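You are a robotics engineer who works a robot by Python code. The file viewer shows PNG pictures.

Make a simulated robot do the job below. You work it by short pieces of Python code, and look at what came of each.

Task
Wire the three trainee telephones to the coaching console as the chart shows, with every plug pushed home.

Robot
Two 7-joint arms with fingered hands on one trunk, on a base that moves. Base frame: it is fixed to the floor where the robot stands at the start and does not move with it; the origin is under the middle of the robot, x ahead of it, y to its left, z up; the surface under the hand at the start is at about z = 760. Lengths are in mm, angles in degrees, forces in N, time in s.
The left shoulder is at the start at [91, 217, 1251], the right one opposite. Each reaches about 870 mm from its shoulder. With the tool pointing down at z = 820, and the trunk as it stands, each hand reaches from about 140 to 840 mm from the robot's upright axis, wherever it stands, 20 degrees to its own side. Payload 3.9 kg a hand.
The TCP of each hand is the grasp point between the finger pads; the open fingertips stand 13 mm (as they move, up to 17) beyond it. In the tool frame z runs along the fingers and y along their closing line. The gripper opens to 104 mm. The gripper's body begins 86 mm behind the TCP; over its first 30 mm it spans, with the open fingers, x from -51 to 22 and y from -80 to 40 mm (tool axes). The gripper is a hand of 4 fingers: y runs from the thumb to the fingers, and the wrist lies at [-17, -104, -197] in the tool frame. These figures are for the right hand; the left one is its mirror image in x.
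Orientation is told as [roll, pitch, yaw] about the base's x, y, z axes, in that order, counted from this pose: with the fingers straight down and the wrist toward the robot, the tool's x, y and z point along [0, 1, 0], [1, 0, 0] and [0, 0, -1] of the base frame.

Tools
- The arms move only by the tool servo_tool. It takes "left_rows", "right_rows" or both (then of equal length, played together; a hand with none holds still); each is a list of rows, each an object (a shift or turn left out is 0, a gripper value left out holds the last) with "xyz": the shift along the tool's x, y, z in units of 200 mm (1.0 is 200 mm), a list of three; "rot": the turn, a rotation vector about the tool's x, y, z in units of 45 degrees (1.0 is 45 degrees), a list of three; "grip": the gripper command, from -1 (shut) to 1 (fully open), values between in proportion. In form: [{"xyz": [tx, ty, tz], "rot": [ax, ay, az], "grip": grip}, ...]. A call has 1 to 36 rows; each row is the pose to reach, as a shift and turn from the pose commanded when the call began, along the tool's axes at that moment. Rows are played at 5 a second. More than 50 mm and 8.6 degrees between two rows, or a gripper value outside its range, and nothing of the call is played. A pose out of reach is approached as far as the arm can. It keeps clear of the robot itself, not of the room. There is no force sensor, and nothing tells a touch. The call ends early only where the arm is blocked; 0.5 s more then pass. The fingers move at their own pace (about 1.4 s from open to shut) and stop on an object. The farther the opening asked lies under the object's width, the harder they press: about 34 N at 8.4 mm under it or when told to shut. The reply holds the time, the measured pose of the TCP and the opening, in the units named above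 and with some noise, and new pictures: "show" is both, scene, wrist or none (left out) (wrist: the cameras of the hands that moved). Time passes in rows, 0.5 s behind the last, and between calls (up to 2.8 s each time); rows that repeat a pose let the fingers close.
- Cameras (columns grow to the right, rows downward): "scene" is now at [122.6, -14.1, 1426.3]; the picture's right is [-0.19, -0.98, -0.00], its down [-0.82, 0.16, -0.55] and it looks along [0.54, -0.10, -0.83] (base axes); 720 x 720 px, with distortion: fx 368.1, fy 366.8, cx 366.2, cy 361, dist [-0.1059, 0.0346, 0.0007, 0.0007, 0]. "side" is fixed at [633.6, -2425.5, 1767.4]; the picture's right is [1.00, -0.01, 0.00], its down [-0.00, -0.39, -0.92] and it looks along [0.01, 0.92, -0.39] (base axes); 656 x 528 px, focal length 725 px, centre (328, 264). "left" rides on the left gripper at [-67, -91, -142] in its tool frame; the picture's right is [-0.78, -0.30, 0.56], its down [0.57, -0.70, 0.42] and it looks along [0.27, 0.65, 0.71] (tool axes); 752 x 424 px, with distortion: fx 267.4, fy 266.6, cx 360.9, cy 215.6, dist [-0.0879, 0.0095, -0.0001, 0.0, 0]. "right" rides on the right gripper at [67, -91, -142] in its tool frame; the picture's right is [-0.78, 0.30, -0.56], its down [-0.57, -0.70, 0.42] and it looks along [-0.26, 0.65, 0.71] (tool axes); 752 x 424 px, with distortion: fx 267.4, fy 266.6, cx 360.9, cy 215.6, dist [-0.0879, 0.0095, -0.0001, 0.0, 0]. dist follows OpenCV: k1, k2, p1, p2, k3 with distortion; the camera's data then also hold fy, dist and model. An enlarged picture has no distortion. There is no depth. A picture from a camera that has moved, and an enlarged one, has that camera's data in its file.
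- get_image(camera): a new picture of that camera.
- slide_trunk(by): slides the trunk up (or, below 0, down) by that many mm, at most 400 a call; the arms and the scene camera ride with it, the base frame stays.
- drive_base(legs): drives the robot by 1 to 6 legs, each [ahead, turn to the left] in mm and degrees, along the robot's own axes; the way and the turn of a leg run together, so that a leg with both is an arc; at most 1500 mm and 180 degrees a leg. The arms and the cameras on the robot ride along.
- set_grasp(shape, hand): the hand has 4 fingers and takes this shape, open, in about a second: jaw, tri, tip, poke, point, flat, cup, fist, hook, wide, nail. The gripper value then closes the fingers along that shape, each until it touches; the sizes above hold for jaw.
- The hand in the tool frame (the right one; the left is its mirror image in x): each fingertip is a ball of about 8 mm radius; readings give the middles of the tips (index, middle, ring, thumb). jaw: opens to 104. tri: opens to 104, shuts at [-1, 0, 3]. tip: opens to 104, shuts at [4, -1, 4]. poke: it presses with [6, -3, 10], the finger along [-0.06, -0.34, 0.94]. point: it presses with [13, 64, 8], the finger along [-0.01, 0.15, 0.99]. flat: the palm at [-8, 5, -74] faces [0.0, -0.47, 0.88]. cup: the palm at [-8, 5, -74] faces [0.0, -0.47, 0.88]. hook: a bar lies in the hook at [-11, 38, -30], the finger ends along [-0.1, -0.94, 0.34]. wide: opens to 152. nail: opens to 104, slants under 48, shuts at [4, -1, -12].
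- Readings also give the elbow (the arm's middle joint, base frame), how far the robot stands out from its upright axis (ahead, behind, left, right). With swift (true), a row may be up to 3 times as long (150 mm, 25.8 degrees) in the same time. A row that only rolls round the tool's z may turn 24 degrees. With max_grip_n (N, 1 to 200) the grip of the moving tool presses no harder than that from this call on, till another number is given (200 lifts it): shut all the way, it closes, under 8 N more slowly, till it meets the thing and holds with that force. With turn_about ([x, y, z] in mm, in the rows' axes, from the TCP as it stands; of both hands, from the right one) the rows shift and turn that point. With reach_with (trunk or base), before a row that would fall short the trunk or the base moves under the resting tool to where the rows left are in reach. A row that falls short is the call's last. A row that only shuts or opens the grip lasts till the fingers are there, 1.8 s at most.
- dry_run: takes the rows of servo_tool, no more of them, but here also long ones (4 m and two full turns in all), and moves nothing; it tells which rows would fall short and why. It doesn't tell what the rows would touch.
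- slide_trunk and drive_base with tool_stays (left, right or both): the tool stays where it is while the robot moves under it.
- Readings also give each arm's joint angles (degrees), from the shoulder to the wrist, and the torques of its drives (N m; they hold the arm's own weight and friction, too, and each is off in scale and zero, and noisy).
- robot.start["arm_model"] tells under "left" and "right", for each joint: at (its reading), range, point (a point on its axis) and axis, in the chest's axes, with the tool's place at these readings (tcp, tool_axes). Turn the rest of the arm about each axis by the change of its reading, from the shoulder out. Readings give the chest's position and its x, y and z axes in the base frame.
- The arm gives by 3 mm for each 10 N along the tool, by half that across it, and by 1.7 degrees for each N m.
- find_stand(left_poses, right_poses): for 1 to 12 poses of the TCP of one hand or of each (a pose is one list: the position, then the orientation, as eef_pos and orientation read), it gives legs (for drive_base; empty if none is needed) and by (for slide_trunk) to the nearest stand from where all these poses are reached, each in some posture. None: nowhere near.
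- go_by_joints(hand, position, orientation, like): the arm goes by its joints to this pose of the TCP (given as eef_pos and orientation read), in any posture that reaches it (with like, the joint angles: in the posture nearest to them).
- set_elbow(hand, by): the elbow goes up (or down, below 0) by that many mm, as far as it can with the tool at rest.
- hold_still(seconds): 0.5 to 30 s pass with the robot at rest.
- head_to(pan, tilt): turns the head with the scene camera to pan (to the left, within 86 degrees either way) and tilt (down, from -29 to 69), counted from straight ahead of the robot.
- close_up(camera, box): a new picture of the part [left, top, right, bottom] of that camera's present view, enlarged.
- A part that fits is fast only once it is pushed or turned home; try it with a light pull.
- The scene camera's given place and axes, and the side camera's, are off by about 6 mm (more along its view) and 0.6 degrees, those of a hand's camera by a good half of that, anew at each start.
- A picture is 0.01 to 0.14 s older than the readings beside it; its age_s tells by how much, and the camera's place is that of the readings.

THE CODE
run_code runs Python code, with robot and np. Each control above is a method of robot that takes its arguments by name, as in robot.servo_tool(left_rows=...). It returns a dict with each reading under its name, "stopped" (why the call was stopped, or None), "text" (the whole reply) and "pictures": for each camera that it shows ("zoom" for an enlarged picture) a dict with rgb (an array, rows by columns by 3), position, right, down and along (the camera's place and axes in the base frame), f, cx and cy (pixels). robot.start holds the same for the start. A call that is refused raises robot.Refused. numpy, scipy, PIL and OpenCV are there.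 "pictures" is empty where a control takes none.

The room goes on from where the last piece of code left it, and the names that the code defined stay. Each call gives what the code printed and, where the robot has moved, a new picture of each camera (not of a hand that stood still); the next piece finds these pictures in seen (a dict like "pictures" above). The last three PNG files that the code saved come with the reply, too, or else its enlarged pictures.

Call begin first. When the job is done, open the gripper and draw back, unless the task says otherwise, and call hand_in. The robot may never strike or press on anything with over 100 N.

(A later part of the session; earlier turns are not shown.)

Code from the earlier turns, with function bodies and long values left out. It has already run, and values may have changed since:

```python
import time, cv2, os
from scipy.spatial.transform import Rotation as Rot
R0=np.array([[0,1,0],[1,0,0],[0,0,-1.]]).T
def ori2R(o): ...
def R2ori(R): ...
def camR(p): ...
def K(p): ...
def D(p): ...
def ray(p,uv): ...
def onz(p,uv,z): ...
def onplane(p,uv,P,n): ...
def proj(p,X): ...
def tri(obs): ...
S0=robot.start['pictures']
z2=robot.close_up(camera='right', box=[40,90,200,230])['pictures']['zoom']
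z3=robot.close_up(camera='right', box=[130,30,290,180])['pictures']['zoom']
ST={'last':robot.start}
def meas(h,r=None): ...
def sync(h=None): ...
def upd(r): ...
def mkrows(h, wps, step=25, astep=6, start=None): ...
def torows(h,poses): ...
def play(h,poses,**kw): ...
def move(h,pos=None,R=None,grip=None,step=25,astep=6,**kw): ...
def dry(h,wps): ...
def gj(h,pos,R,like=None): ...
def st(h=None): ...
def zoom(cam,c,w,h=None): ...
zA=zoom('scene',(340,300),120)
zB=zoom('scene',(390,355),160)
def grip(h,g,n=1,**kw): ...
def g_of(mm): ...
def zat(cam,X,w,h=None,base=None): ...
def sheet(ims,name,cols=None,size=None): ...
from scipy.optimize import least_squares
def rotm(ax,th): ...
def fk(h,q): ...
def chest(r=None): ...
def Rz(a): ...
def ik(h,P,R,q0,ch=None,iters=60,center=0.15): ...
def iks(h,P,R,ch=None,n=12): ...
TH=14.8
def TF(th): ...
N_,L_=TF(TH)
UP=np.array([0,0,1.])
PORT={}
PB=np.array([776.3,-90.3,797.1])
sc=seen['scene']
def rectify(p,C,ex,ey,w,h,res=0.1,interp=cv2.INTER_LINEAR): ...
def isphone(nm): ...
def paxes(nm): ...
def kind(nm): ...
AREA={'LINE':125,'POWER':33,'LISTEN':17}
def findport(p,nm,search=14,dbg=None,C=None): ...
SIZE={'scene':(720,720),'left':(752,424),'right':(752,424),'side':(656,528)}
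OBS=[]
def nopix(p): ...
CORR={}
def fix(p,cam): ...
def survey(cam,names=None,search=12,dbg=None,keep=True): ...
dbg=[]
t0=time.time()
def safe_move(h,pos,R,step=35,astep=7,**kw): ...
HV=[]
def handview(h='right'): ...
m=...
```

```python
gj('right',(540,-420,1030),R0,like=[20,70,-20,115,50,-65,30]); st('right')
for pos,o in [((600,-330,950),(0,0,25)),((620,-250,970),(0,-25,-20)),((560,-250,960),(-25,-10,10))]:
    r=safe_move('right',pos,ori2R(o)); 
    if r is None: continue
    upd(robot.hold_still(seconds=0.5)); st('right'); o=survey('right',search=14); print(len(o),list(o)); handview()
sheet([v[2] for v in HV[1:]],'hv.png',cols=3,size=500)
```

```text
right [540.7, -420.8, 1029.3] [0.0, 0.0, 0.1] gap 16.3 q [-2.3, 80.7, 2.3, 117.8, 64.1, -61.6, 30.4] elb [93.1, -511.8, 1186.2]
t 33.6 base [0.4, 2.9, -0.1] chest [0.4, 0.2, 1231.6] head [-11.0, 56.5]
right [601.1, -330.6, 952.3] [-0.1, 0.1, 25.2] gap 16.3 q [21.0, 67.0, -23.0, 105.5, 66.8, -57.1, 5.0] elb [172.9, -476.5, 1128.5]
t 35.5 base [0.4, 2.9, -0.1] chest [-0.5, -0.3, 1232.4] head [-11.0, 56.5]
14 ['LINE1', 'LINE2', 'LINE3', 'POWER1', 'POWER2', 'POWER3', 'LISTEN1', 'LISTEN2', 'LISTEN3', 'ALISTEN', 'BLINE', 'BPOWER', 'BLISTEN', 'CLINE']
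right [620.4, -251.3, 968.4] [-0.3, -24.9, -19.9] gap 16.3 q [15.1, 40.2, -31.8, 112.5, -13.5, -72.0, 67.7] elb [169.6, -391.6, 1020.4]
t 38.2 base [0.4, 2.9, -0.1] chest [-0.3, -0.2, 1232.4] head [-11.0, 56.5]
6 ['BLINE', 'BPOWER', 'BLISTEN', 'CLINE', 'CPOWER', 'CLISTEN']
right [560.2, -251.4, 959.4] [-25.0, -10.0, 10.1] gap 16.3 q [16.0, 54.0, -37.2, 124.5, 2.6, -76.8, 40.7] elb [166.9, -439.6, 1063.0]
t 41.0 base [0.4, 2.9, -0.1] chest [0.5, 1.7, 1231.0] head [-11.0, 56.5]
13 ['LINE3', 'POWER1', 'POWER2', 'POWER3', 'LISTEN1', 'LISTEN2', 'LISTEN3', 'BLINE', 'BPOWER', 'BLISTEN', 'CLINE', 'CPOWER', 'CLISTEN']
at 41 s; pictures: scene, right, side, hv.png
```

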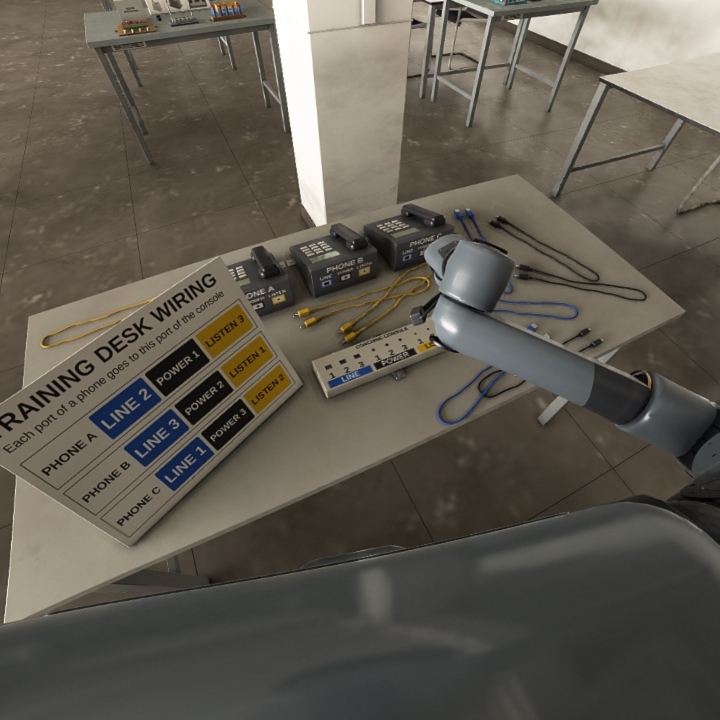

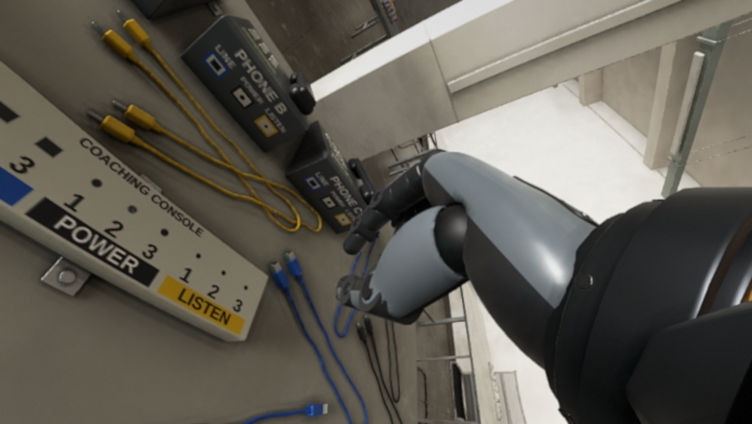

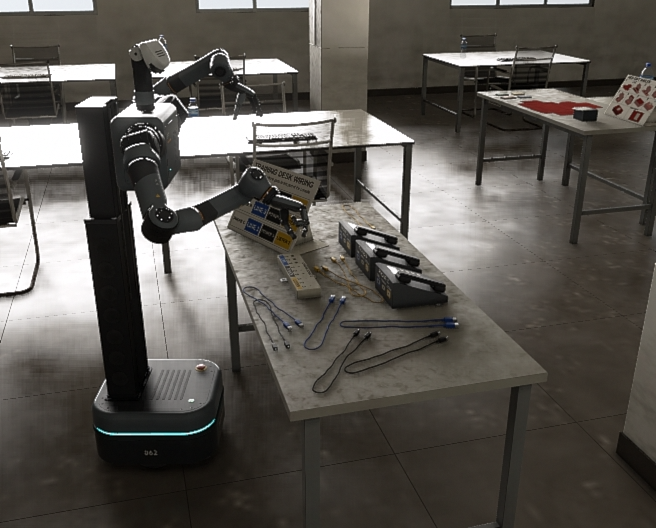

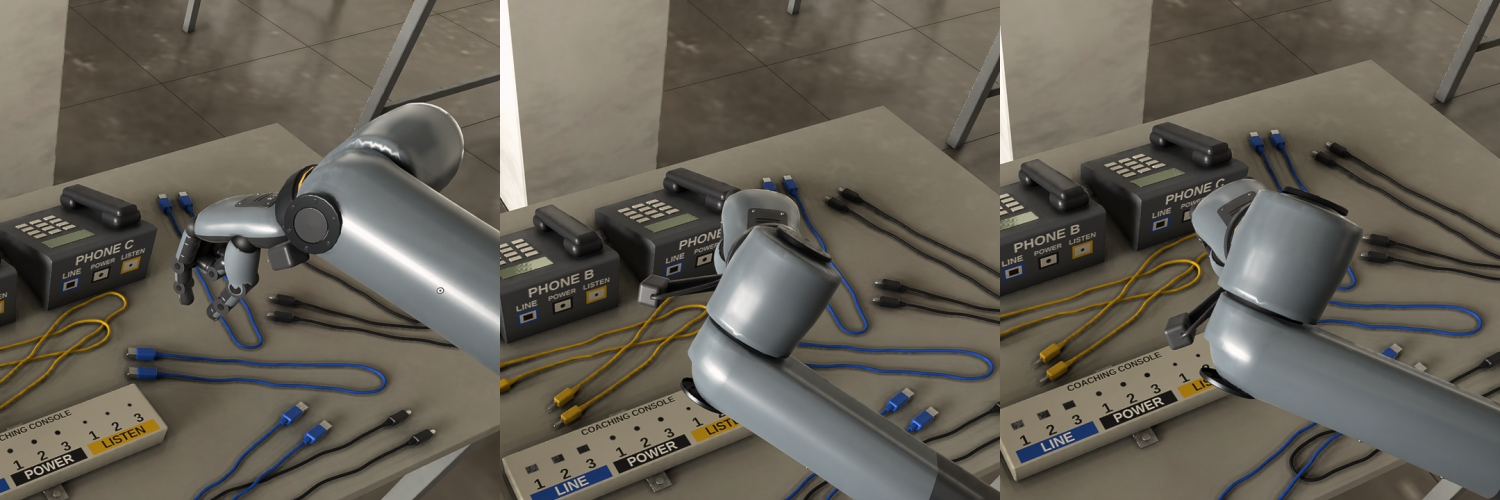

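```python
for pos,Rr in [((620,-280,940),ori2R((0,0,60))),((640,-200,950),ori2R((0,0,95))),((600,-300,930),ori2R((40,0,50))),((560,-420,930),ori2R((23,0,0)))]:
    r=safe_move('right',pos,Rr); 
    if r is None: continue
    upd(robot.hold_still(seconds=0.5)); st('right'); o=survey('right',search=14); print(len(o),list(o)); handview()
sheet([v[2] for v in HV[4:]],'hv.png',cols=2,size=600)
sheet([v[3] for v in HV[4:]],'hv2.png',cols=2,size=528)
```

```text
right [620.0, -280.8, 940.4] [0.1, 0.0, 59.9] gap 16.3 q [36.8, 59.9, -31.0, 89.3, 90.7, -66.2, -38.5] elb [236.3, -448.3, 1135.9]
t 43.9 base [0.4, 2.9, -0.1] chest [-0.4, 0.3, 1231.0] head [-11.0, 56.5]
16 ['LINE1', 'LINE2', 'LINE3', 'POWER1', 'POWER2', 'POWER3', 'LISTEN1', 'LISTEN2', 'LISTEN3', 'ALINE', 'APOWER', 'ALISTEN', 'BLINE', 'BPOWER', 'CPOWER', 'CLISTEN']
right [638.4, -200.7, 950.4] [0.0, -0.1, 95.0] gap 16.3 q [54.4, 43.5, -36.6, 67.7, 97.2, -86.5, -70.1] elb [317.6, -366.5, 1141.1]
t 46.1 base [0.4, 2.9, -0.1] chest [-0.3, 0.3, 1231.0] head [-11.0, 56.5]
11 ['LINE1', 'LINE2', 'LINE3', 'POWER1', 'POWER2', 'POWER3', 'LISTEN1', 'LISTEN2', 'LISTEN3', 'ALINE', 'BLISTEN']
right [600.0, -299.6, 930.1] [40.0, -0.1, 50.1] gap 16.3 q [51.4, 47.1, -31.0, 44.2, 111.5, -92.3, -38.8] elb [302.8, -389.9, 1137.6]
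t 48.8 base [0.4, 2.9, -0.1] chest [0.4, 1.1, 1228.5] head [-11.0, 56.5]
12 ['LINE1', 'LINE2', 'LINE3', 'POWER1', 'POWER2', 'POWER3', 'LISTEN1', 'LISTEN3', 'ALINE', 'APOWER', 'ALISTEN', 'BLINE']
right [559.1, -420.4, 930.4] [23.2, 0.2, 0.0] gap 16.3 q [8.9, 86.6, -23.5, 100.3, 99.5, -35.0, 13.0] elb [117.5, -508.7, 1209.1]
t 51.3 base [0.4, 2.9, -0.1] chest [-1.0, 0.3, 1231.3] head [-11.0, 56.5]
18 ['LINE1', 'LINE2', 'LINE3', 'POWER1', 'POWER2', 'POWER3', 'LISTEN1', 'LISTEN2', 'LISTEN3', 'ALINE', 'APOWER', 'ALISTEN', 'BLINE', 'BPOWER', 'BLISTEN', 'CLINE', 'CPOWER', 'CLISTEN']
at 51 s; pictures: scene, right, side, hv.png, hv2.png
```

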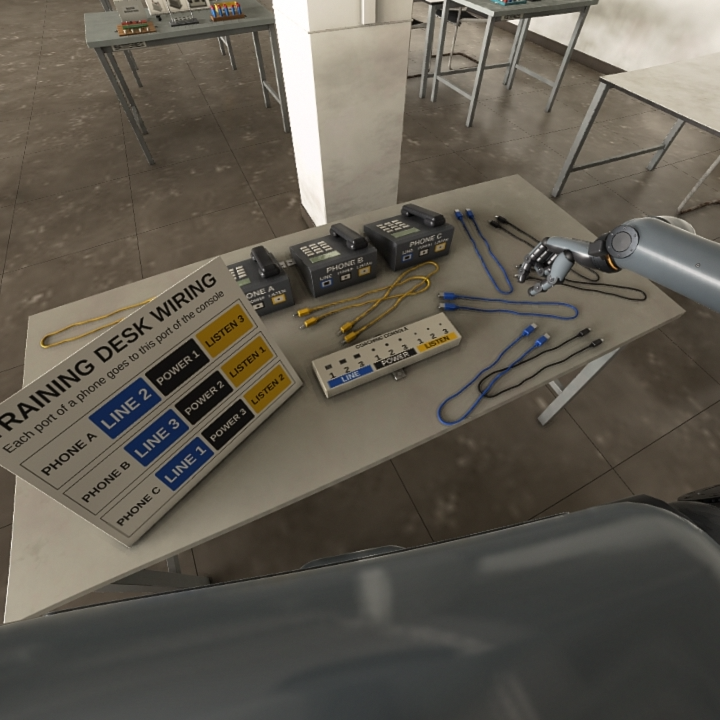

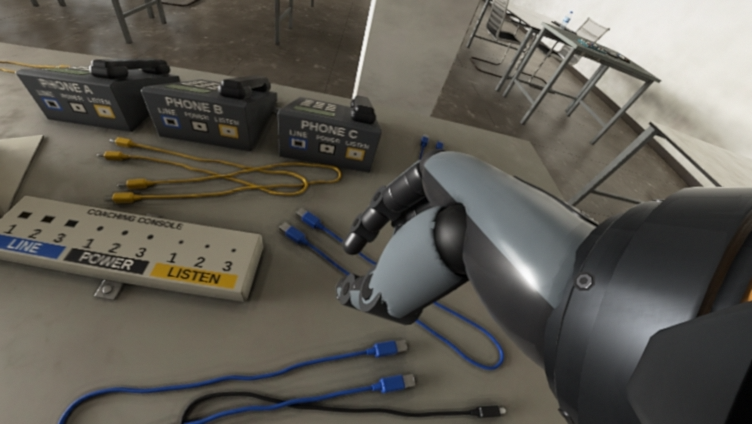

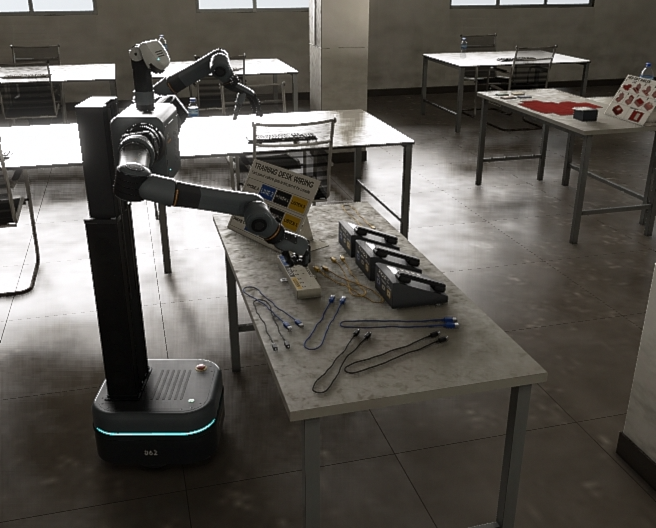

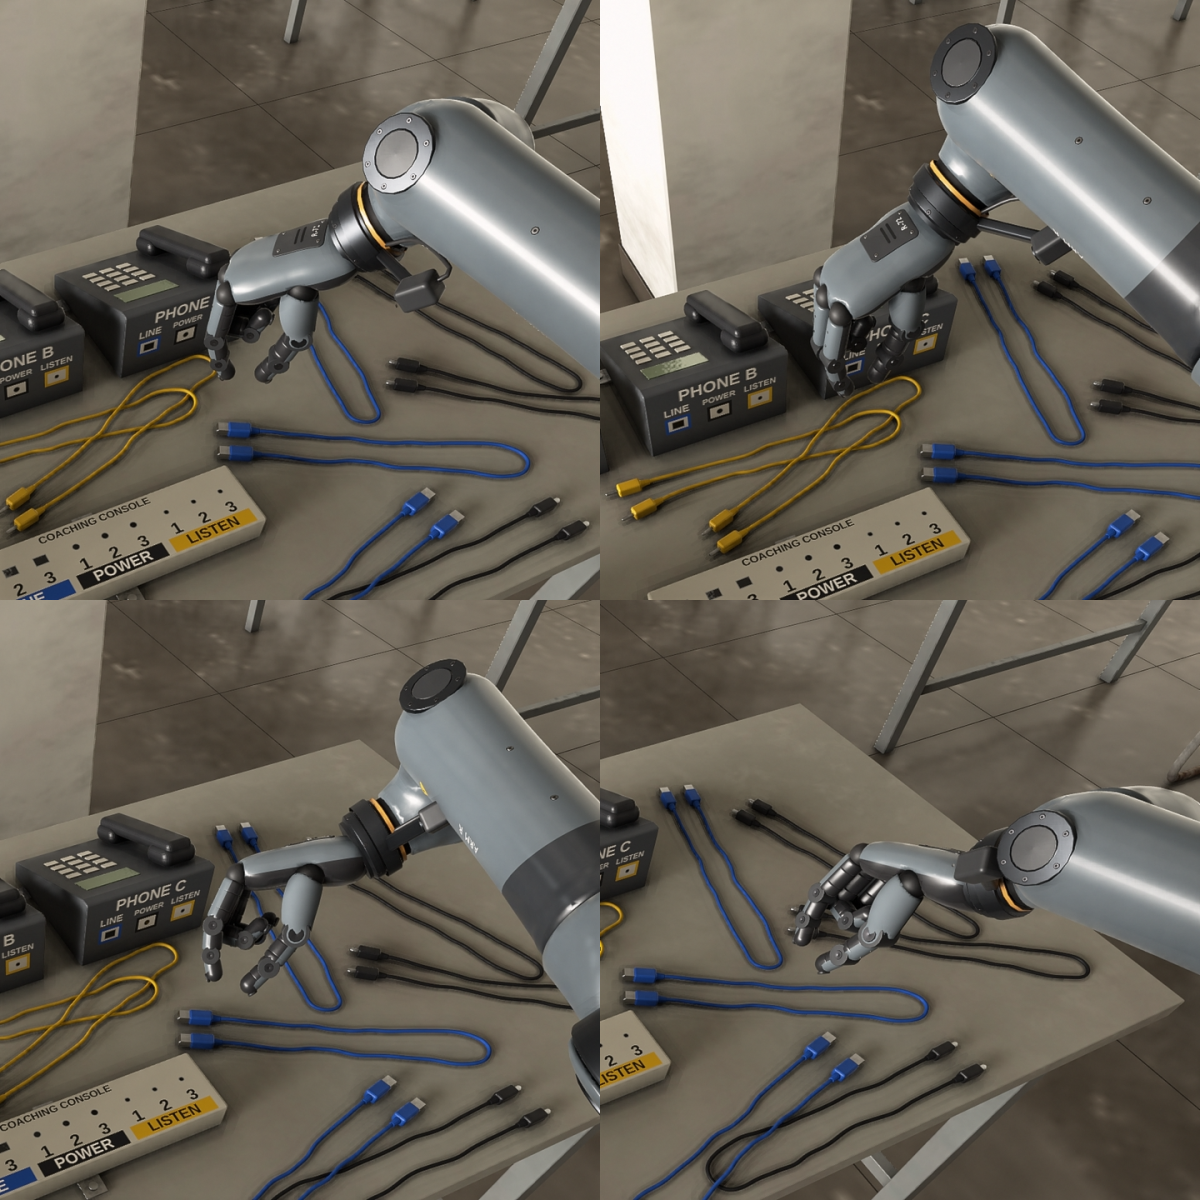

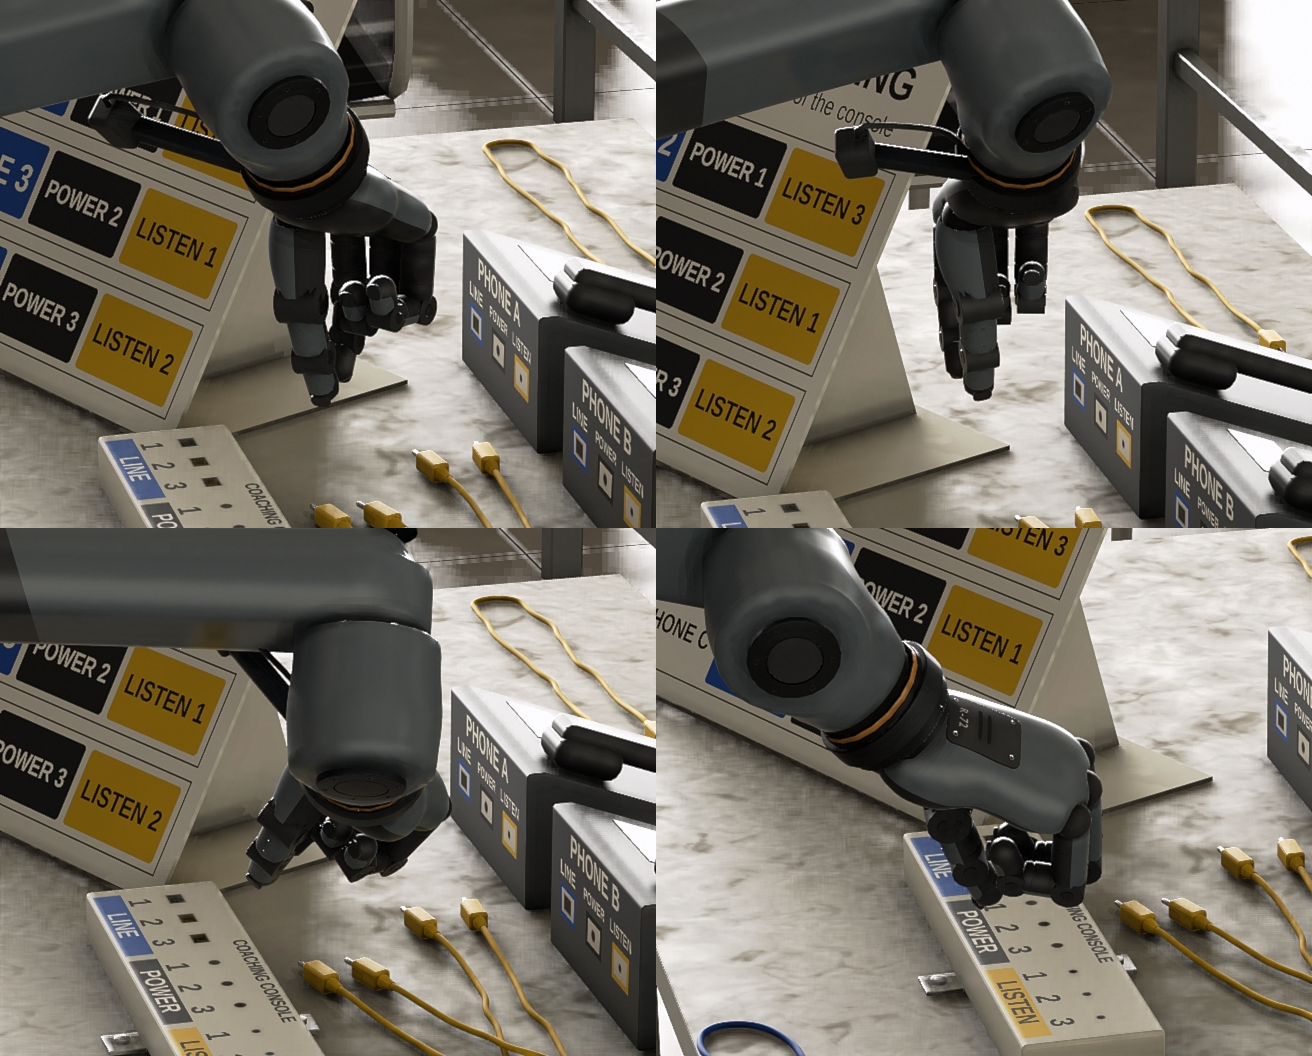

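```python
for pan,tilt in [(10,45),(-35,65),(-30,35),(-11,52)]:
    upd(robot.head_to(pan=pan,tilt=tilt)); upd(robot.hold_still(seconds=0.5)); o=survey('scene',search=14); print(len(o))
def bundle(cams=('scene','right'),verbose=True):
    names=list(PORT); obs=[o for o in OBS if o['cam'] in cams]
    pre=[]
    for o in obs:
        p=o['p']; n=np.array([(o['uv'][0]-p['cx'])/p['f'],(o['uv'][1]-p['cy'])/p.get('fy',p['f']),1]); pre.append((cams.index(o['cam']),names.index(o['nm']),camR(p),p['position'],n/np.linalg.norm(n)))
    ci=np.array([a[0] for a in pre]); ni=np.array([a[1] for a in pre]); Rs=np.array([a[2] for a in pre]); Ps=np.array([a[3] for a in pre]); ns=np.array([a[4] for a in pre])
    nc=len(cams); X0=np.array([PORT[n] for n in names])
    def res(x,full=False):
        cs=x[:6*nc].reshape(nc,6); X=x[6*nc:].reshape(-1,3)
        dR=Rot.from_rotvec(cs[:,3:],degrees=True).as_matrix()
        o=Ps+np.einsum('nij,nj->ni',Rs,cs[ci,:3]); d=np.einsum('nij,njk,nk->ni',Rs,dR[ci],ns)
        v=X[ni]-o; e=v-d*(v*d).sum(1)[:,None]
        if full: return e
        return np.r_[e.ravel(),(cs/[6,6,6,.6,.6,.6]).ravel()*0.3,(X-X0).ravel()*0.002]
    s=least_squares(res,np.r_[np.zeros(6*nc),X0.ravel()],loss='soft_l1',f_scale=0.3)
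    e=res(s.x,True); en=np.linalg.norm(e,axis=1)
    for i,c in enumerate(cams): CORR[c]=s.x[6*i:6*i+6]; print(c,CORR[c],'rms',np.sqrt((en[ci==i]**2).mean()),'med',np.median(en[ci==i]))
    for n,X in zip(names,s.x[6*nc:].reshape(-1,3)): PORT[n]=X
    if verbose:
        for v in sorted(set(o['view'] for o in obs)):
            m=np.array([o['view']==v for o in obs]); print(v,[o['cam'] for o in obs if o['view']==v][0],m.sum(),'mean',e[m].mean(0),'sd',e[m].std(0),'max',en[m].max().round(2))
bundle()
for n,X in PORT.items(): print(n,X,round((X-PORT['POWER2'])@N_,2),round((X-PORT['POWER2'])@L_,2))
```

```text
17
16
17
17
scene [ 3.63 -0.88 -3.27 -0.34 -0.12 -0.66] rms 0.25559105588157954 med 0.21032749328626227
right [ 1.23  1.6  -1.64  0.22 -0.3   0.58] rms 0.99453428789622 med 0.6160645888165086
0 scene 17 mean [ 0.13 -0.13  0.14] sd [0.08 0.06 0.09] max 0.37
1 right 17 mean [0.41 0.11 0.31] sd [0.19 0.14 0.15] max 0.83
2 right 12 mean [-0.78 -1.85 -1.16] sd [0.15 0.21 0.33] max 2.46
3 right 14 mean [ 0.39 -0.45 -0.1 ] sd [0.08 0.08 0.12] max 0.71
4 right 6 mean [0.05 0.65 0.15] sd [0.06 0.53 0.18] max 1.42
5 right 13 mean [-0.92 -0.4  -0.54] sd [0.36 0.43 0.08] max 1.55
6 right 16 mean [-0.16 -0.09 -0.06] sd [0.14 0.11 0.1 ] max 0.44
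7 right 11 mean [-0.16  0.32  0.19] sd [0.2  0.14 0.11] max 0.65
8 right 12 mean [ 0.33 -0.04 -0.14] sd [0.46 0.15 0.22] max 1.07
9 right 18 mean [0.13 0.32 0.35] sd [0.17 0.11 0.09] max 0.74
10 scene 17 mean [0.07 0.12 0.03] sd [0.11 0.1  0.14] max 0.47
11 scene 16 mean [-0.17  0.02 -0.16] sd [0.09 0.06 0.1 ] max 0.5
12 scene 17 mean [-0.02  0.26 -0.08] sd [0.03 0.14 0.07] max 0.55
13 scene 17 mean [ 0.01 -0.08  0.03] sd [0.06 0.06 0.05] max 0.23
LINE1 [527.35 -16.33 794.11] -0.41 133.64
LINE2 [535.55 -47.16 794.04] -0.35 101.74
LINE3 [543.87 -78.02 793.88] -0.19 69.77
POWER1 [ 553.67 -114.6   793.94] -0.06 31.9
POWER2 [ 561.88 -145.43  793.76] 0.0 0.0
POWER3 [ 570.08 -176.26  793.72] 0.05 -31.91
LISTEN1 [ 579.86 -212.9   793.57] 0.15 -69.82
LISTEN2 [ 588.14 -243.71  793.48] 0.29 -101.73
LISTEN3 [ 596.33 -274.59  793.32] 0.31 -133.68
ALINE [703.87 170.07 800.56] 217.87 268.76
APOWER [717.05 123.09 799.61] 218.61 219.97
ALISTEN [729.75  74.86 799.58] 218.57 170.1
BLINE [760.68 -40.84 799.31] 218.93 50.34
BPOWER [773.36 -88.99 799.33] 218.88 0.54
BLISTEN [ 786.27 -137.16  799.08] 219.06 -49.32
CLINE [ 816.8  -252.62  799.08] 219.08 -168.75
CPOWER [ 830.07 -300.91  798.59] 219.58 -218.83
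CLISTEN [ 843.11 -349.12  798.28] 219.87 -268.78
at 59 s; pictures: scene, side, 225_zoom.png, 226_zoom.png, 227_zoom.png
```

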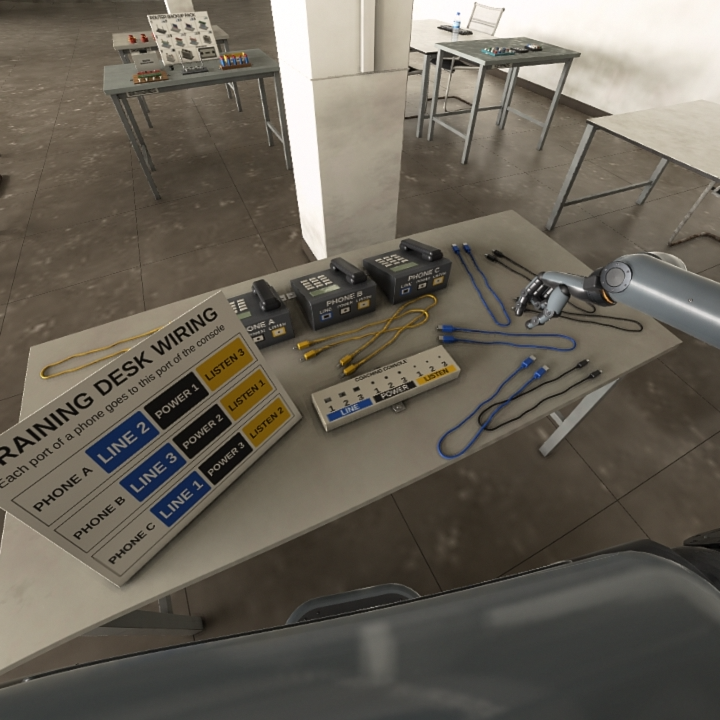

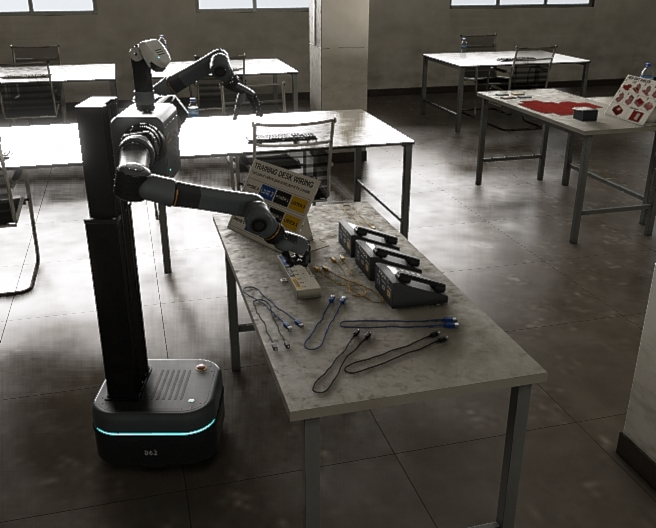

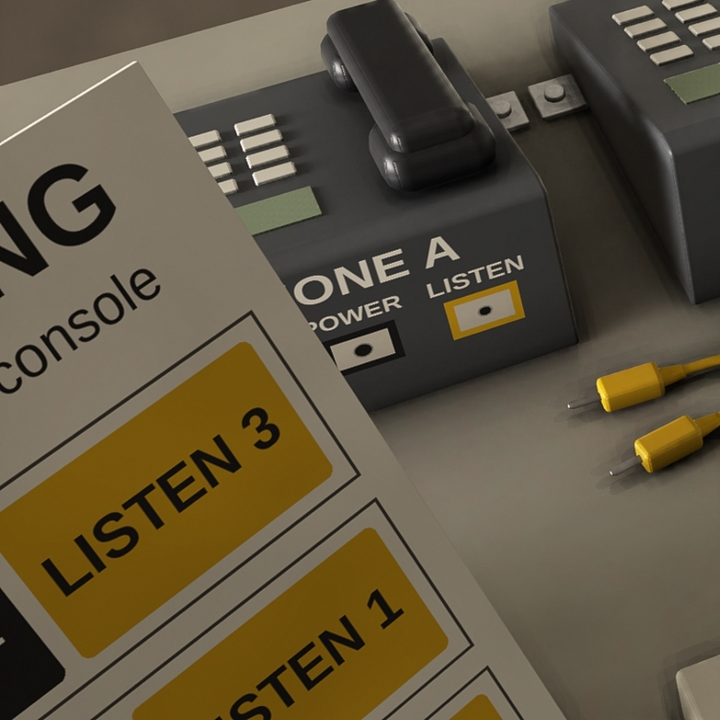

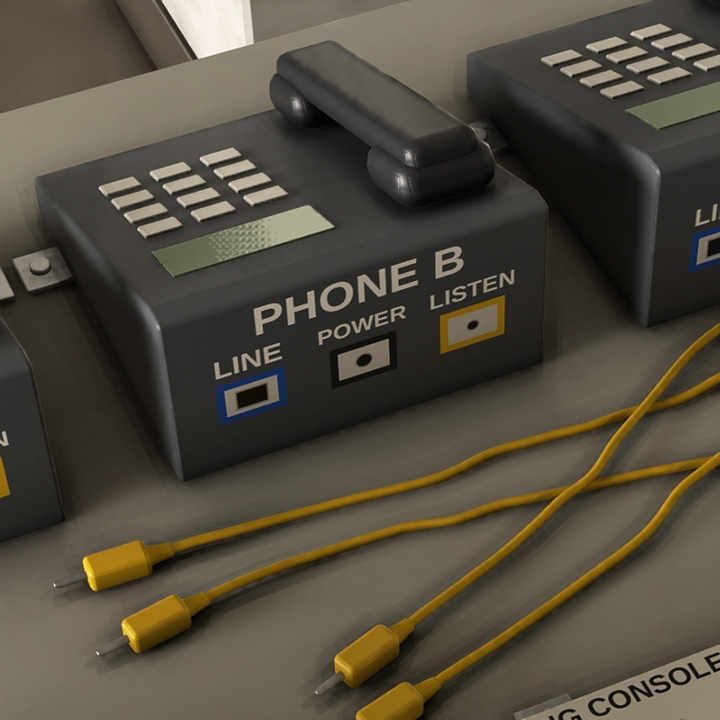

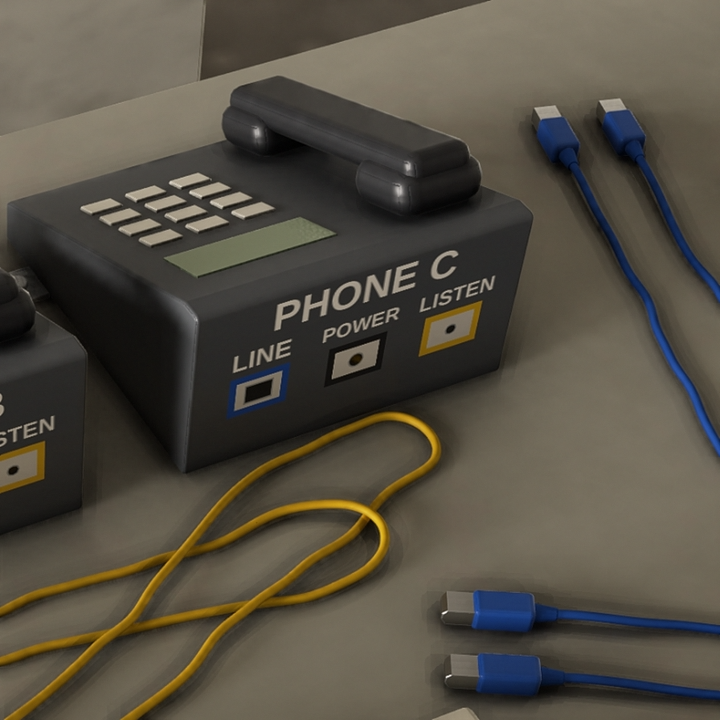

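```python
def gridview(z,p,R,org,ex,ey,w=200,h=200,res=0.3,pts=()):
    C=p+R@np.array(org,float); im=rectify(z,C,R@np.array(ex,float),R@np.array(ey,float),w,h,res)
    im=(255*(im/255.)**0.6).astype(np.uint8).copy(); n=im.shape
    ox,oy=np.dot(org,ex),np.dot(org,ey)
    for v in range(-300,300,20):
        x=int((v-ox)/res+n[1]/2); y=int((v-oy)/res+n[0]/2)
        if 0<=x<n[1]: cv2.line(im,(x,0),(x,n[0]),(0,200,0) if v else (255,0,0),1); cv2.putText(im,str(v),(x+2,12),0,0.4,(255,255,0),1)
        if 0<=y<n[0]: cv2.line(im,(0,y),(n[1],y),(0,200,0) if v else (255,0,0),1); cv2.putText(im,str(v),(2,y-2),0,0.4,(255,255,0),1)
    for q in pts:
        X=onplane(z,proj(z,p+R@np.array(q)),C,R@np.cross(ex,ey)); t=R.T@(X-C)
        cv2.circle(im,(int(t@np.array(ex)/res+n[1]/2),int(t@np.array(ey)/res+n[0]/2)),int(8/res),(0,255,255),1)
    return im
ims=[]
for k,i,org,ex,ey in [(3,3,(-30,0,-60),(0,1,0),(0,0,1)),(6,2,(8,0,-60),(0,-1,0),(0,0,1)),(5,3,(0,0,-60),(-1,0,0),(0,0,1))]:
    p,R=HV[k][0],HV[k][1]; z=HV[k][i]; z=fix(z,'scene') if i==2 else z
    v=R.T@(p-z['position']); print(k,v/np.linalg.norm(v))
    ims.append(gridview(z,p,R,org,ex,ey,180,180,0.3,HV[k][4]))
sheet(ims,'g.png')
```

```text
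3 [ 1.    0.07 -0.06]
6 [-0.99  0.12  0.04]
5 [-0.08  0.93  0.35]
at 59 s; pictures: g.png
```

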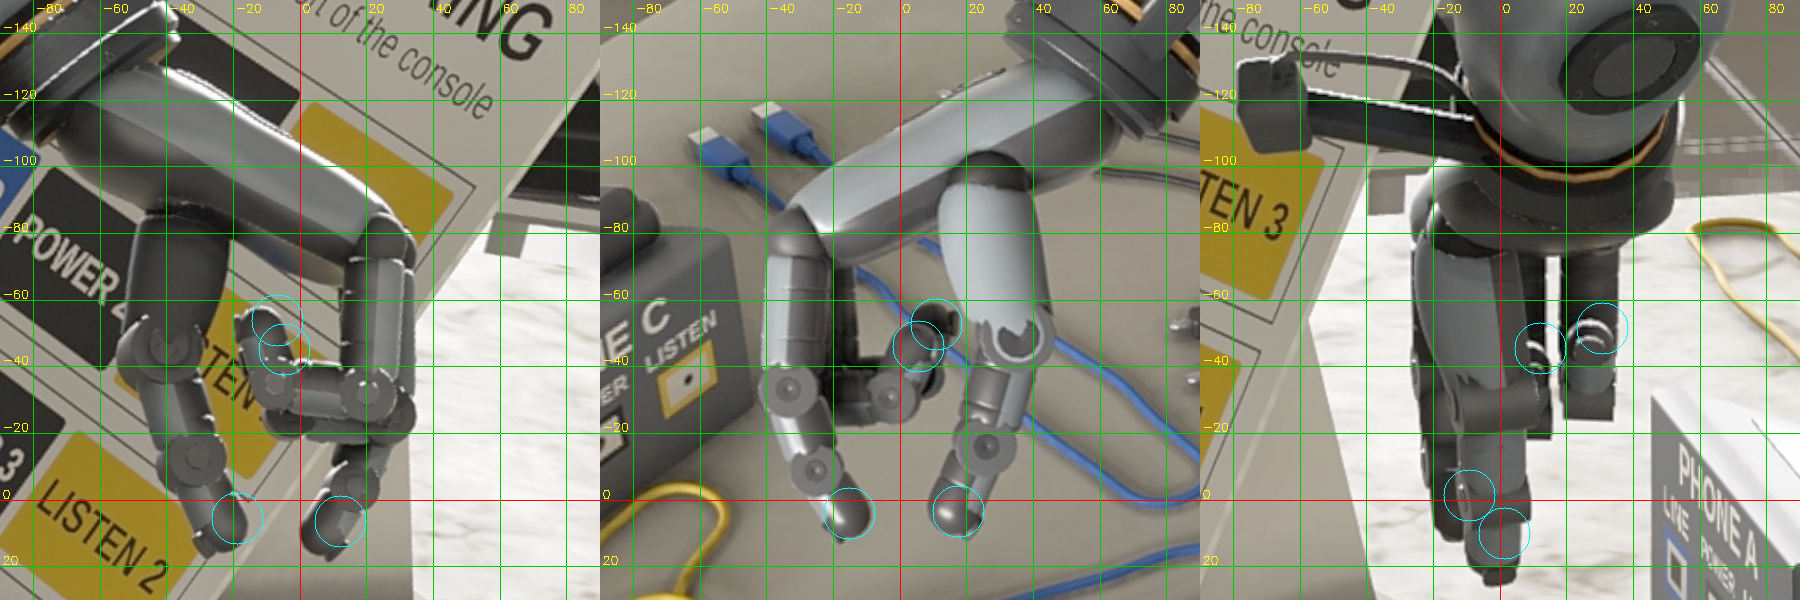

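```python
CS=dict(zip(['LINE1','LINE2','LINE3','POWER1','POWER2','POWER3','LISTEN1','LISTEN2','LISTEN3'],[134,102,70,32,0,-32,-70,-102,-134]))
def layout(x):
    n,l=TF(x[3]); O=x[:3]; P={k:O+l*s for k,s in CS.items()}
    for i,ph in enumerate('ABC'):
        for k,s in zip(('LINE','POWER','LISTEN'),(50,0,-50)): P[ph+k]=O+n*x[4]+l*(x[6]+(1-i)*x[7]+s)+UP*x[5]
    return P
def bundle2(cams):
    global N_,L_,TH,LAY
    names=list(PORT); obs=[o for o in OBS if o['cam'] in cams]; views=sorted(set(o['view'] for o in obs))
    ci=np.array([cams.index(o['cam']) for o in obs]); ni=np.array([names.index(o['nm']) for o in obs]); vi=np.array([views.index(o['view']) for o in obs])
    Rs=np.array([camR(o['p']) for o in obs]); Ps=np.array([o['p']['position'] for o in obs])
    ns=np.array([[(o['uv'][0]-o['p']['cx'])/o['p']['f'],(o['uv'][1]-o['p']['cy'])/o['p']['f'],1] for o in obs]); ns/=np.linalg.norm(ns,axis=1)[:,None]
    nc=len(cams); nv=len(views)
    def res(x,full=False):
        cs=x[8:8+6*nc].reshape(nc,6); vs=x[8+6*nc:].reshape(nv,6); P=layout(x); X=np.array([P[n] for n in names])
        t=cs[ci]+vs[vi]; dR=Rot.from_rotvec(t[:,3:],degrees=True).as_matrix()
        o=Ps+np.einsum('nij,nj->ni',Rs,t[:,:3]); d=np.einsum('nij,njk,nk->ni',Rs,dR,ns)
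        v=X[ni]-o; e=v-d*(v*d).sum(1)[:,None]
        if full: return e,vs
        return np.r_[e.ravel()/0.1,(cs/[6,6,6,.6,.6,.6]).ravel(),(vs/[.5,.5,.5,.05,.05,.05]).ravel()]
    s=least_squares(res,np.r_[PORT['POWER2'],14.9,219.5,5.5,0.5,220,np.zeros(6*nc+6*nv)],loss='soft_l1',f_scale=2)
    e,vs=res(s.x,True); LAY=s.x[:8]; print('layout',LAY)
    for i,c in enumerate(cams): CORR[c]=s.x[8+6*i:14+6*i]; print(c,CORR[c],'rms',np.sqrt((e[ci==i]**2).sum(1).mean()))
    print(vs)
    PORT.update(layout(LAY)); TH=LAY[3]; N_,L_=TF(TH)
    return {n:e[ni==i].mean(0) for i,n in enumerate(names)}
dbg=[]
zs=zoom('side',(300,268),110); zs2=zoom('side',(368,265),110)
for z in (zs,zs2):
    for nm in PORT:
        u=proj(z,PORT[nm])
        if 20<u[0]<630 and 20<u[1]<500:
            f=findport(z,nm,15,dbg); print(nm,None if f is None else f[2])
sheet(dbg,'dbg.png',cols=9,size=120)
e=bundle2(('scene','right'))
print({k:v.round(2).tolist() for k,v in e.items()})
zc=zoom('side',(290,215),150); zr=fix(zoom('right',(60,140),130,130),'right')
sheet([zc],'a.png')
```

```text
LINE1 None
LINE2 None
LINE3 None
POWER1 None
POWER2 None
POWER3 None
LISTEN1 None
LISTEN2 None
LISTEN3 (array([14.79,  8.36]), 18.020000000000003, np.float64(5.1000000000000005), np.float64(4.7))
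ALINE (array([-12.51,  13.64]), 132.31000000000003, np.float64(13.8), np.float64(10.0))
APOWER (array([-13.05,  13.53]), 40.025000000000006, np.float64(7.0), np.float64(7.2))
ALISTEN (array([-12.3 ,  13.19]), 16.945000000000004, np.float64(5.1000000000000005), np.float64(4.800000000000001))
ALINE (array([-12.18,  13.7 ]), 132.395, np.float64(13.700000000000001), np.float64(10.0))
APOWER (array([-13.14,  13.55]), 39.595000000000006, np.float64(7.7), np.float64(7.0))
ALISTEN (array([-12.2 ,  13.24]), 15.475000000000001, np.float64(4.4), np.float64(4.4))
BLINE (array([-11.18,  12.76]), 131.31000000000003, np.float64(13.8), np.float64(9.9))
BPOWER (array([-10.46,  12.46]), 39.540000000000006, np.float64(7.300000000000001), np.float64(7.1000000000000005))
BLISTEN (array([-10.32,  12.25]), 19.435000000000002, np.float64(5.2), np.float64(4.9))
CLINE (array([-8.34, 11.79]), 135.475, np.float64(14.100000000000001), np.float64(10.100000000000001))
CPOWER (array([-9.35, 11.72]), 39.79500000000001, np.float64(7.1000000000000005), np.float64(7.300000000000001))
CLISTEN (array([-9.44, 11.56]), 20.980000000000004, np.float64(5.300000000000001), np.float64(5.1000000000000005))
layout [ 562.66 -146.13  793.21   14.81  219.64    5.58    0.02  219.98]
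scene [ 2.31  0.8  -4.31 -0.18  0.01 -0.61] rms 0.059390097108522416
right [ 1.92  0.87 -2.65  0.04 -0.15  0.5 ] rms 0.07418232561543357
[[-0.02  0.04  0.07  0.01 -0.   -0.01]
 [-0.38 -1.25 -0.19  0.    0.06 -0.01]
 [ 0.96  1.54  0.23 -0.01  0.05 -0.04]
 [ 0.25  0.56  0.63  0.01  0.02  0.03]
 [ 0.09 -1.07 -0.66  0.03 -0.    0.03]
 [-0.23  0.88 -0.8  -0.03 -0.02 -0.01]
 [-0.76  0.82 -0.07  0.01  0.    0.  ]
 [-0.04 -0.14  0.07 -0.08 -0.15  0.05]
 [ 0.1  -0.38  0.76 -0.   -0.02 -0.07]
 [ 0.11 -0.74 -0.02  0.07  0.    0.02]
 [ 0.22 -0.09  0.35  0.02 -0.02  0.  ]
 [-0.3  -0.05 -0.43 -0.03  0.03 -0.01]
 [ 0.28  0.2  -0.11  0.01 -0.02  0.  ]
 [-0.16 -0.1   0.07 -0.01  0.01  0.  ]]
{'LINE1': [-0.01, 0.01, 0.01], 'LINE2': [-0.03, -0.01, -0.02], 'LINE3': [-0.0, 0.0, 0.01], 'POWER1': [-0.03, -0.03, -0.03], 'POWER2': [0.0, -0.01, 0.0], 'POWER3': [0.0, -0.0, -0.0], 'LISTEN1': [0.01, 0.01, 0.0], 'LISTEN2': [0.01, 0.0, 0.0], 'LISTEN3': [0.04, 0.02, 0.02], 'ALINE': [0.14, -0.06, -0.03], 'APOWER': [0.02, -0.01, 0.01], 'ALISTEN': [0.03, 0.01, 0.03], 'BLINE': [-0.03, 0.02, -0.01], 'BPOWER': [-0.01, 0.01, -0.01], 'BLISTEN': [-0.01, 0.01, 0.0], 'CLINE': [-0.01, -0.0, -0.0], 'CPOWER': [-0.01, -0.02, -0.0], 'CLISTEN': [0.0, -0.01, 0.01]}
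at 59 s; pictures: dbg.png, a.png
```

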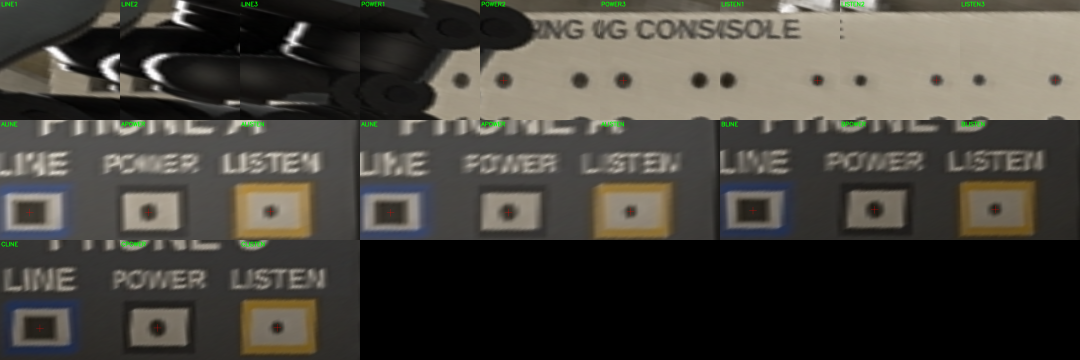

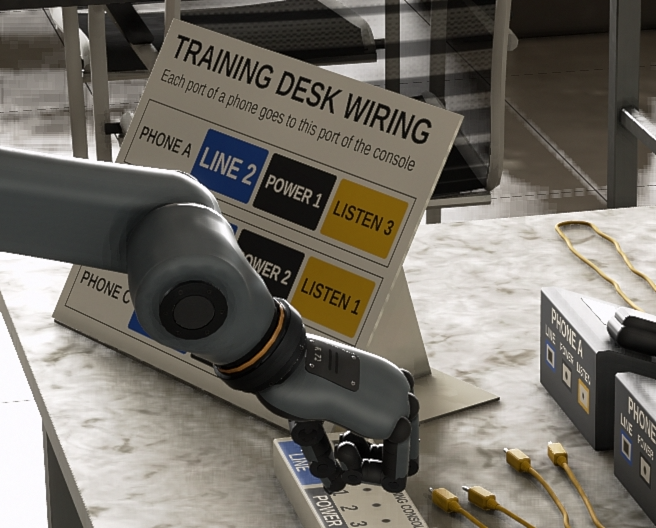

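```python
def refine(p,obs,sig=(.7,.06),e=0.1):
    # obs: list of (zoompic, uv, X); returns 6-vector in camera axes
    R=camR(p); P=p['position']
    ns=np.array([camR(z).T@ray(z,uv)[1] for z,uv,X in obs]); Xs=np.array([o[2] for o in obs])
    def res(x):
        d=ns@(R@Rot.from_rotvec(x[3:],degrees=True).as_matrix()).T; v=Xs-(P+R@x[:3]); 
        return np.r_[(v-d*(v*d).sum(1)[:,None]).ravel()/e,x[:3]/sig[0],x[3:]/sig[1]]
    s=least_squares(res,np.zeros(6),loss='soft_l1',f_scale=3); return s.x,np.abs(res(s.x)[:-6]).max()*e
def applyx(p,x):
    R=camR(p); q=dict(p); q['position']=p['position']+R@x[:3]; q['right'],q['down'],q['along']=(R@Rot.from_rotvec(x[3:],degrees=True).as_matrix()).T; q['fixed']=True; return q
ob=[(zs2,findport(zs2,nm,15)[0],PORT[nm]) for nm in PORT if isphone(nm)]
x,m=refine(zs2,ob,(6,.6),0.2); print(x,m); CORR['side']=x
ob+=[(zs,proj(fix(zs,'side'),f[1]),PORT[nm]) for nm in ['POWER2','POWER3','LISTEN1','LISTEN2','LISTEN3'] for f in [findport(fix(zs,'side'),nm,8)] if f]
x,m=refine(zs2,ob,(6,.6),0.2); print(len(ob),x,m); CORR['side']=x
O_=PORT['POWER2'].copy(); ZT=759.0
def T(X): X=np.asarray(X,float); return np.stack([(X-O_)@N_,(X-O_)@L_,X[...,2]-ZT],-1)
def W(n,l,h): return np.array([*(O_+N_*n+L_*l)[:2],ZT+h])
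sc=fix(seen['scene'],'scene'); zcf=fix(zc,'side'); s0=fix(S0['scene'],'scene'); sd=fix(S0['side'],'side')
for nm,ob in dict(TR=[(sc,(222.5,291)),(zcf,(464,115))],BL=[(sc,(122,587)),(zcf,(54,319))]).items():
    X,e=tri(ob); print(nm,T(X),e)
print('plate corner',T(onz(zcf,(500,399),ZT+2)),'strut foot',T(onz(zcf,(430,372),ZT+2)))
print('BR',T(onz(sc,(301,419),ZT+2)))
print('TL',T(onz(zcf,(175,19),1025)))
print('phoneB bl',[T(tri([(fix(zA,'scene'),u),(fix(z3,'right'),v)])[0]) for u,v in [((215,351),(349,168)),((577,232),(567,279)),((185,180),(358,58))]])
print('console',T(tri([(fix(zB,'scene'),(82,550)),(fix(z2,'right'),(161,236))])[0]),[T(onz(fix(zB,'scene'),u,793)) for u in [(11,387),(77,519),(678,277),(594,168)]])
print('table',[T(onz(sc,u,ZT)) for u in [(30,346),(512,210),(682,343),(350,517),(0,669)]])
sheet([np.zeros((8,8,3),np.uint8)],'n.png')
```

```text
Traceback (most recent call last):
  File "code20", line 12, in <module>
    ob=[(zs2,findport(zs2,nm,15)[0],PORT[nm]) for nm in PORT if isphone(nm)]
             ~~~~~~~~~~~~~~~~~~~^^^
TypeError: 'NoneType' object is not subscriptable
at 59 s; pictures: none, as the robot has not moved
```

```python
ob=[(zs2,f[0],PORT[nm]) for nm in PORT if isphone(nm) for f in [findport(zs2,nm,18)] if f]
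x,m=refine(zs2,ob,(6,.6),0.2); print(len(ob),x,m); CORR['side']=x
ob+=[(zs,f[0],PORT[nm]) for nm in ['POWER2','POWER3','LISTEN1','LISTEN2','LISTEN3'] for f in [findport(fix(zs,'side'),nm,8)] if f]
x,m=refine(zs2,ob,(6,.6),0.2); print(len(ob),x,m); CORR['side']=x
O_=PORT['POWER2'].copy(); ZT=759.0
def T(X): X=np.asarray(X,float); return np.stack([(X-O_)@N_,(X-O_)@L_,X[...,2]-ZT],-1)
def W(n,l,h): return np.array([*(O_+N_*n+L_*l)[:2],ZT+h])
sc=fix(seen['scene'],'scene'); zcf=fix(zc,'side'); s0=fix(S0['scene'],'scene'); sd=fix(S0['side'],'side')
for nm,ob in dict(TR=[(sc,(222.5,291)),(zcf,(464,115))],BL=[(sc,(122,587)),(zcf,(54,319))]).items():
    X,e=tri(ob); print(nm,T(X),e)
print('plate corner',T(onz(zcf,(500,399),ZT+2)),'strut foot',T(onz(zcf,(430,372),ZT+2)))
print('BR',T(onz(sc,(301,419),ZT+2)))
print('TL',T(onz(zcf,(175,19),1025)))
print('phoneB bl',[T(tri([(fix(zA,'scene'),u),(fix(z3,'right'),v)])[0]) for u,v in [((215,351),(349,168)),((577,232),(567,279)),((185,180),(358,58))]])
print('console',T(tri([(fix(zB,'scene'),(82,550)),(fix(z2,'right'),(161,236))])[0]),[T(onz(fix(zB,'scene'),u,793)) for u in [(11,387),(77,519),(678,277),(594,168)]])
print('table',[T(onz(sc,u,ZT)) for u in [(30,346),(512,210),(682,343),(350,517),(0,669)]])
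print('robot',T(np.array([0,0,0])))
def quiet(): sheet([np.zeros((8,8,3),np.uint8)],'n.png')
quiet()
```

```text
6 [ 0.15 -0.65  0.27  0.14  0.11 -0.04] 0.05579421740981161
11 [ 1.33  0.65  3.2   0.17  0.09 -0.05] 0.06248189238465329
TR [137.51 254.03 266.14] [1.6 1.6]
BL [-174.32  571.57    5.36] [1.32 1.32]
plate corner [175.81 274.62   2.  ] strut foot [133.07 355.18   2.  ]
BR [ -0.02 196.57   2.  ]
TL [-37.95 636.46 266.  ]
phoneB bl [array([221.09,  82.66,   1.41]), array([224.22, -86.76,   0.33]), array([222.8 ,  83.37,  91.7 ])]
console [-49.5  157.98   3.65] [array([ 27.16, 159.62,  34.  ]), array([-50.72, 157.9 ,  34.  ]), array([ -50.38, -157.79,   34.  ]), array([  26.76, -157.71,   34.  ])]
table [array([494.33, 771.2 ,   0.  ]), array([ 487.07, -767.29,    0.  ]), array([-212.26, -764.92,    0.  ]), array([-223.11,  184.48,    0.  ]), array([-208.12,  740.66,    0.  ])]
robot [-506.59  285.14 -759.  ]
at 59 s; pictures: n.png
```

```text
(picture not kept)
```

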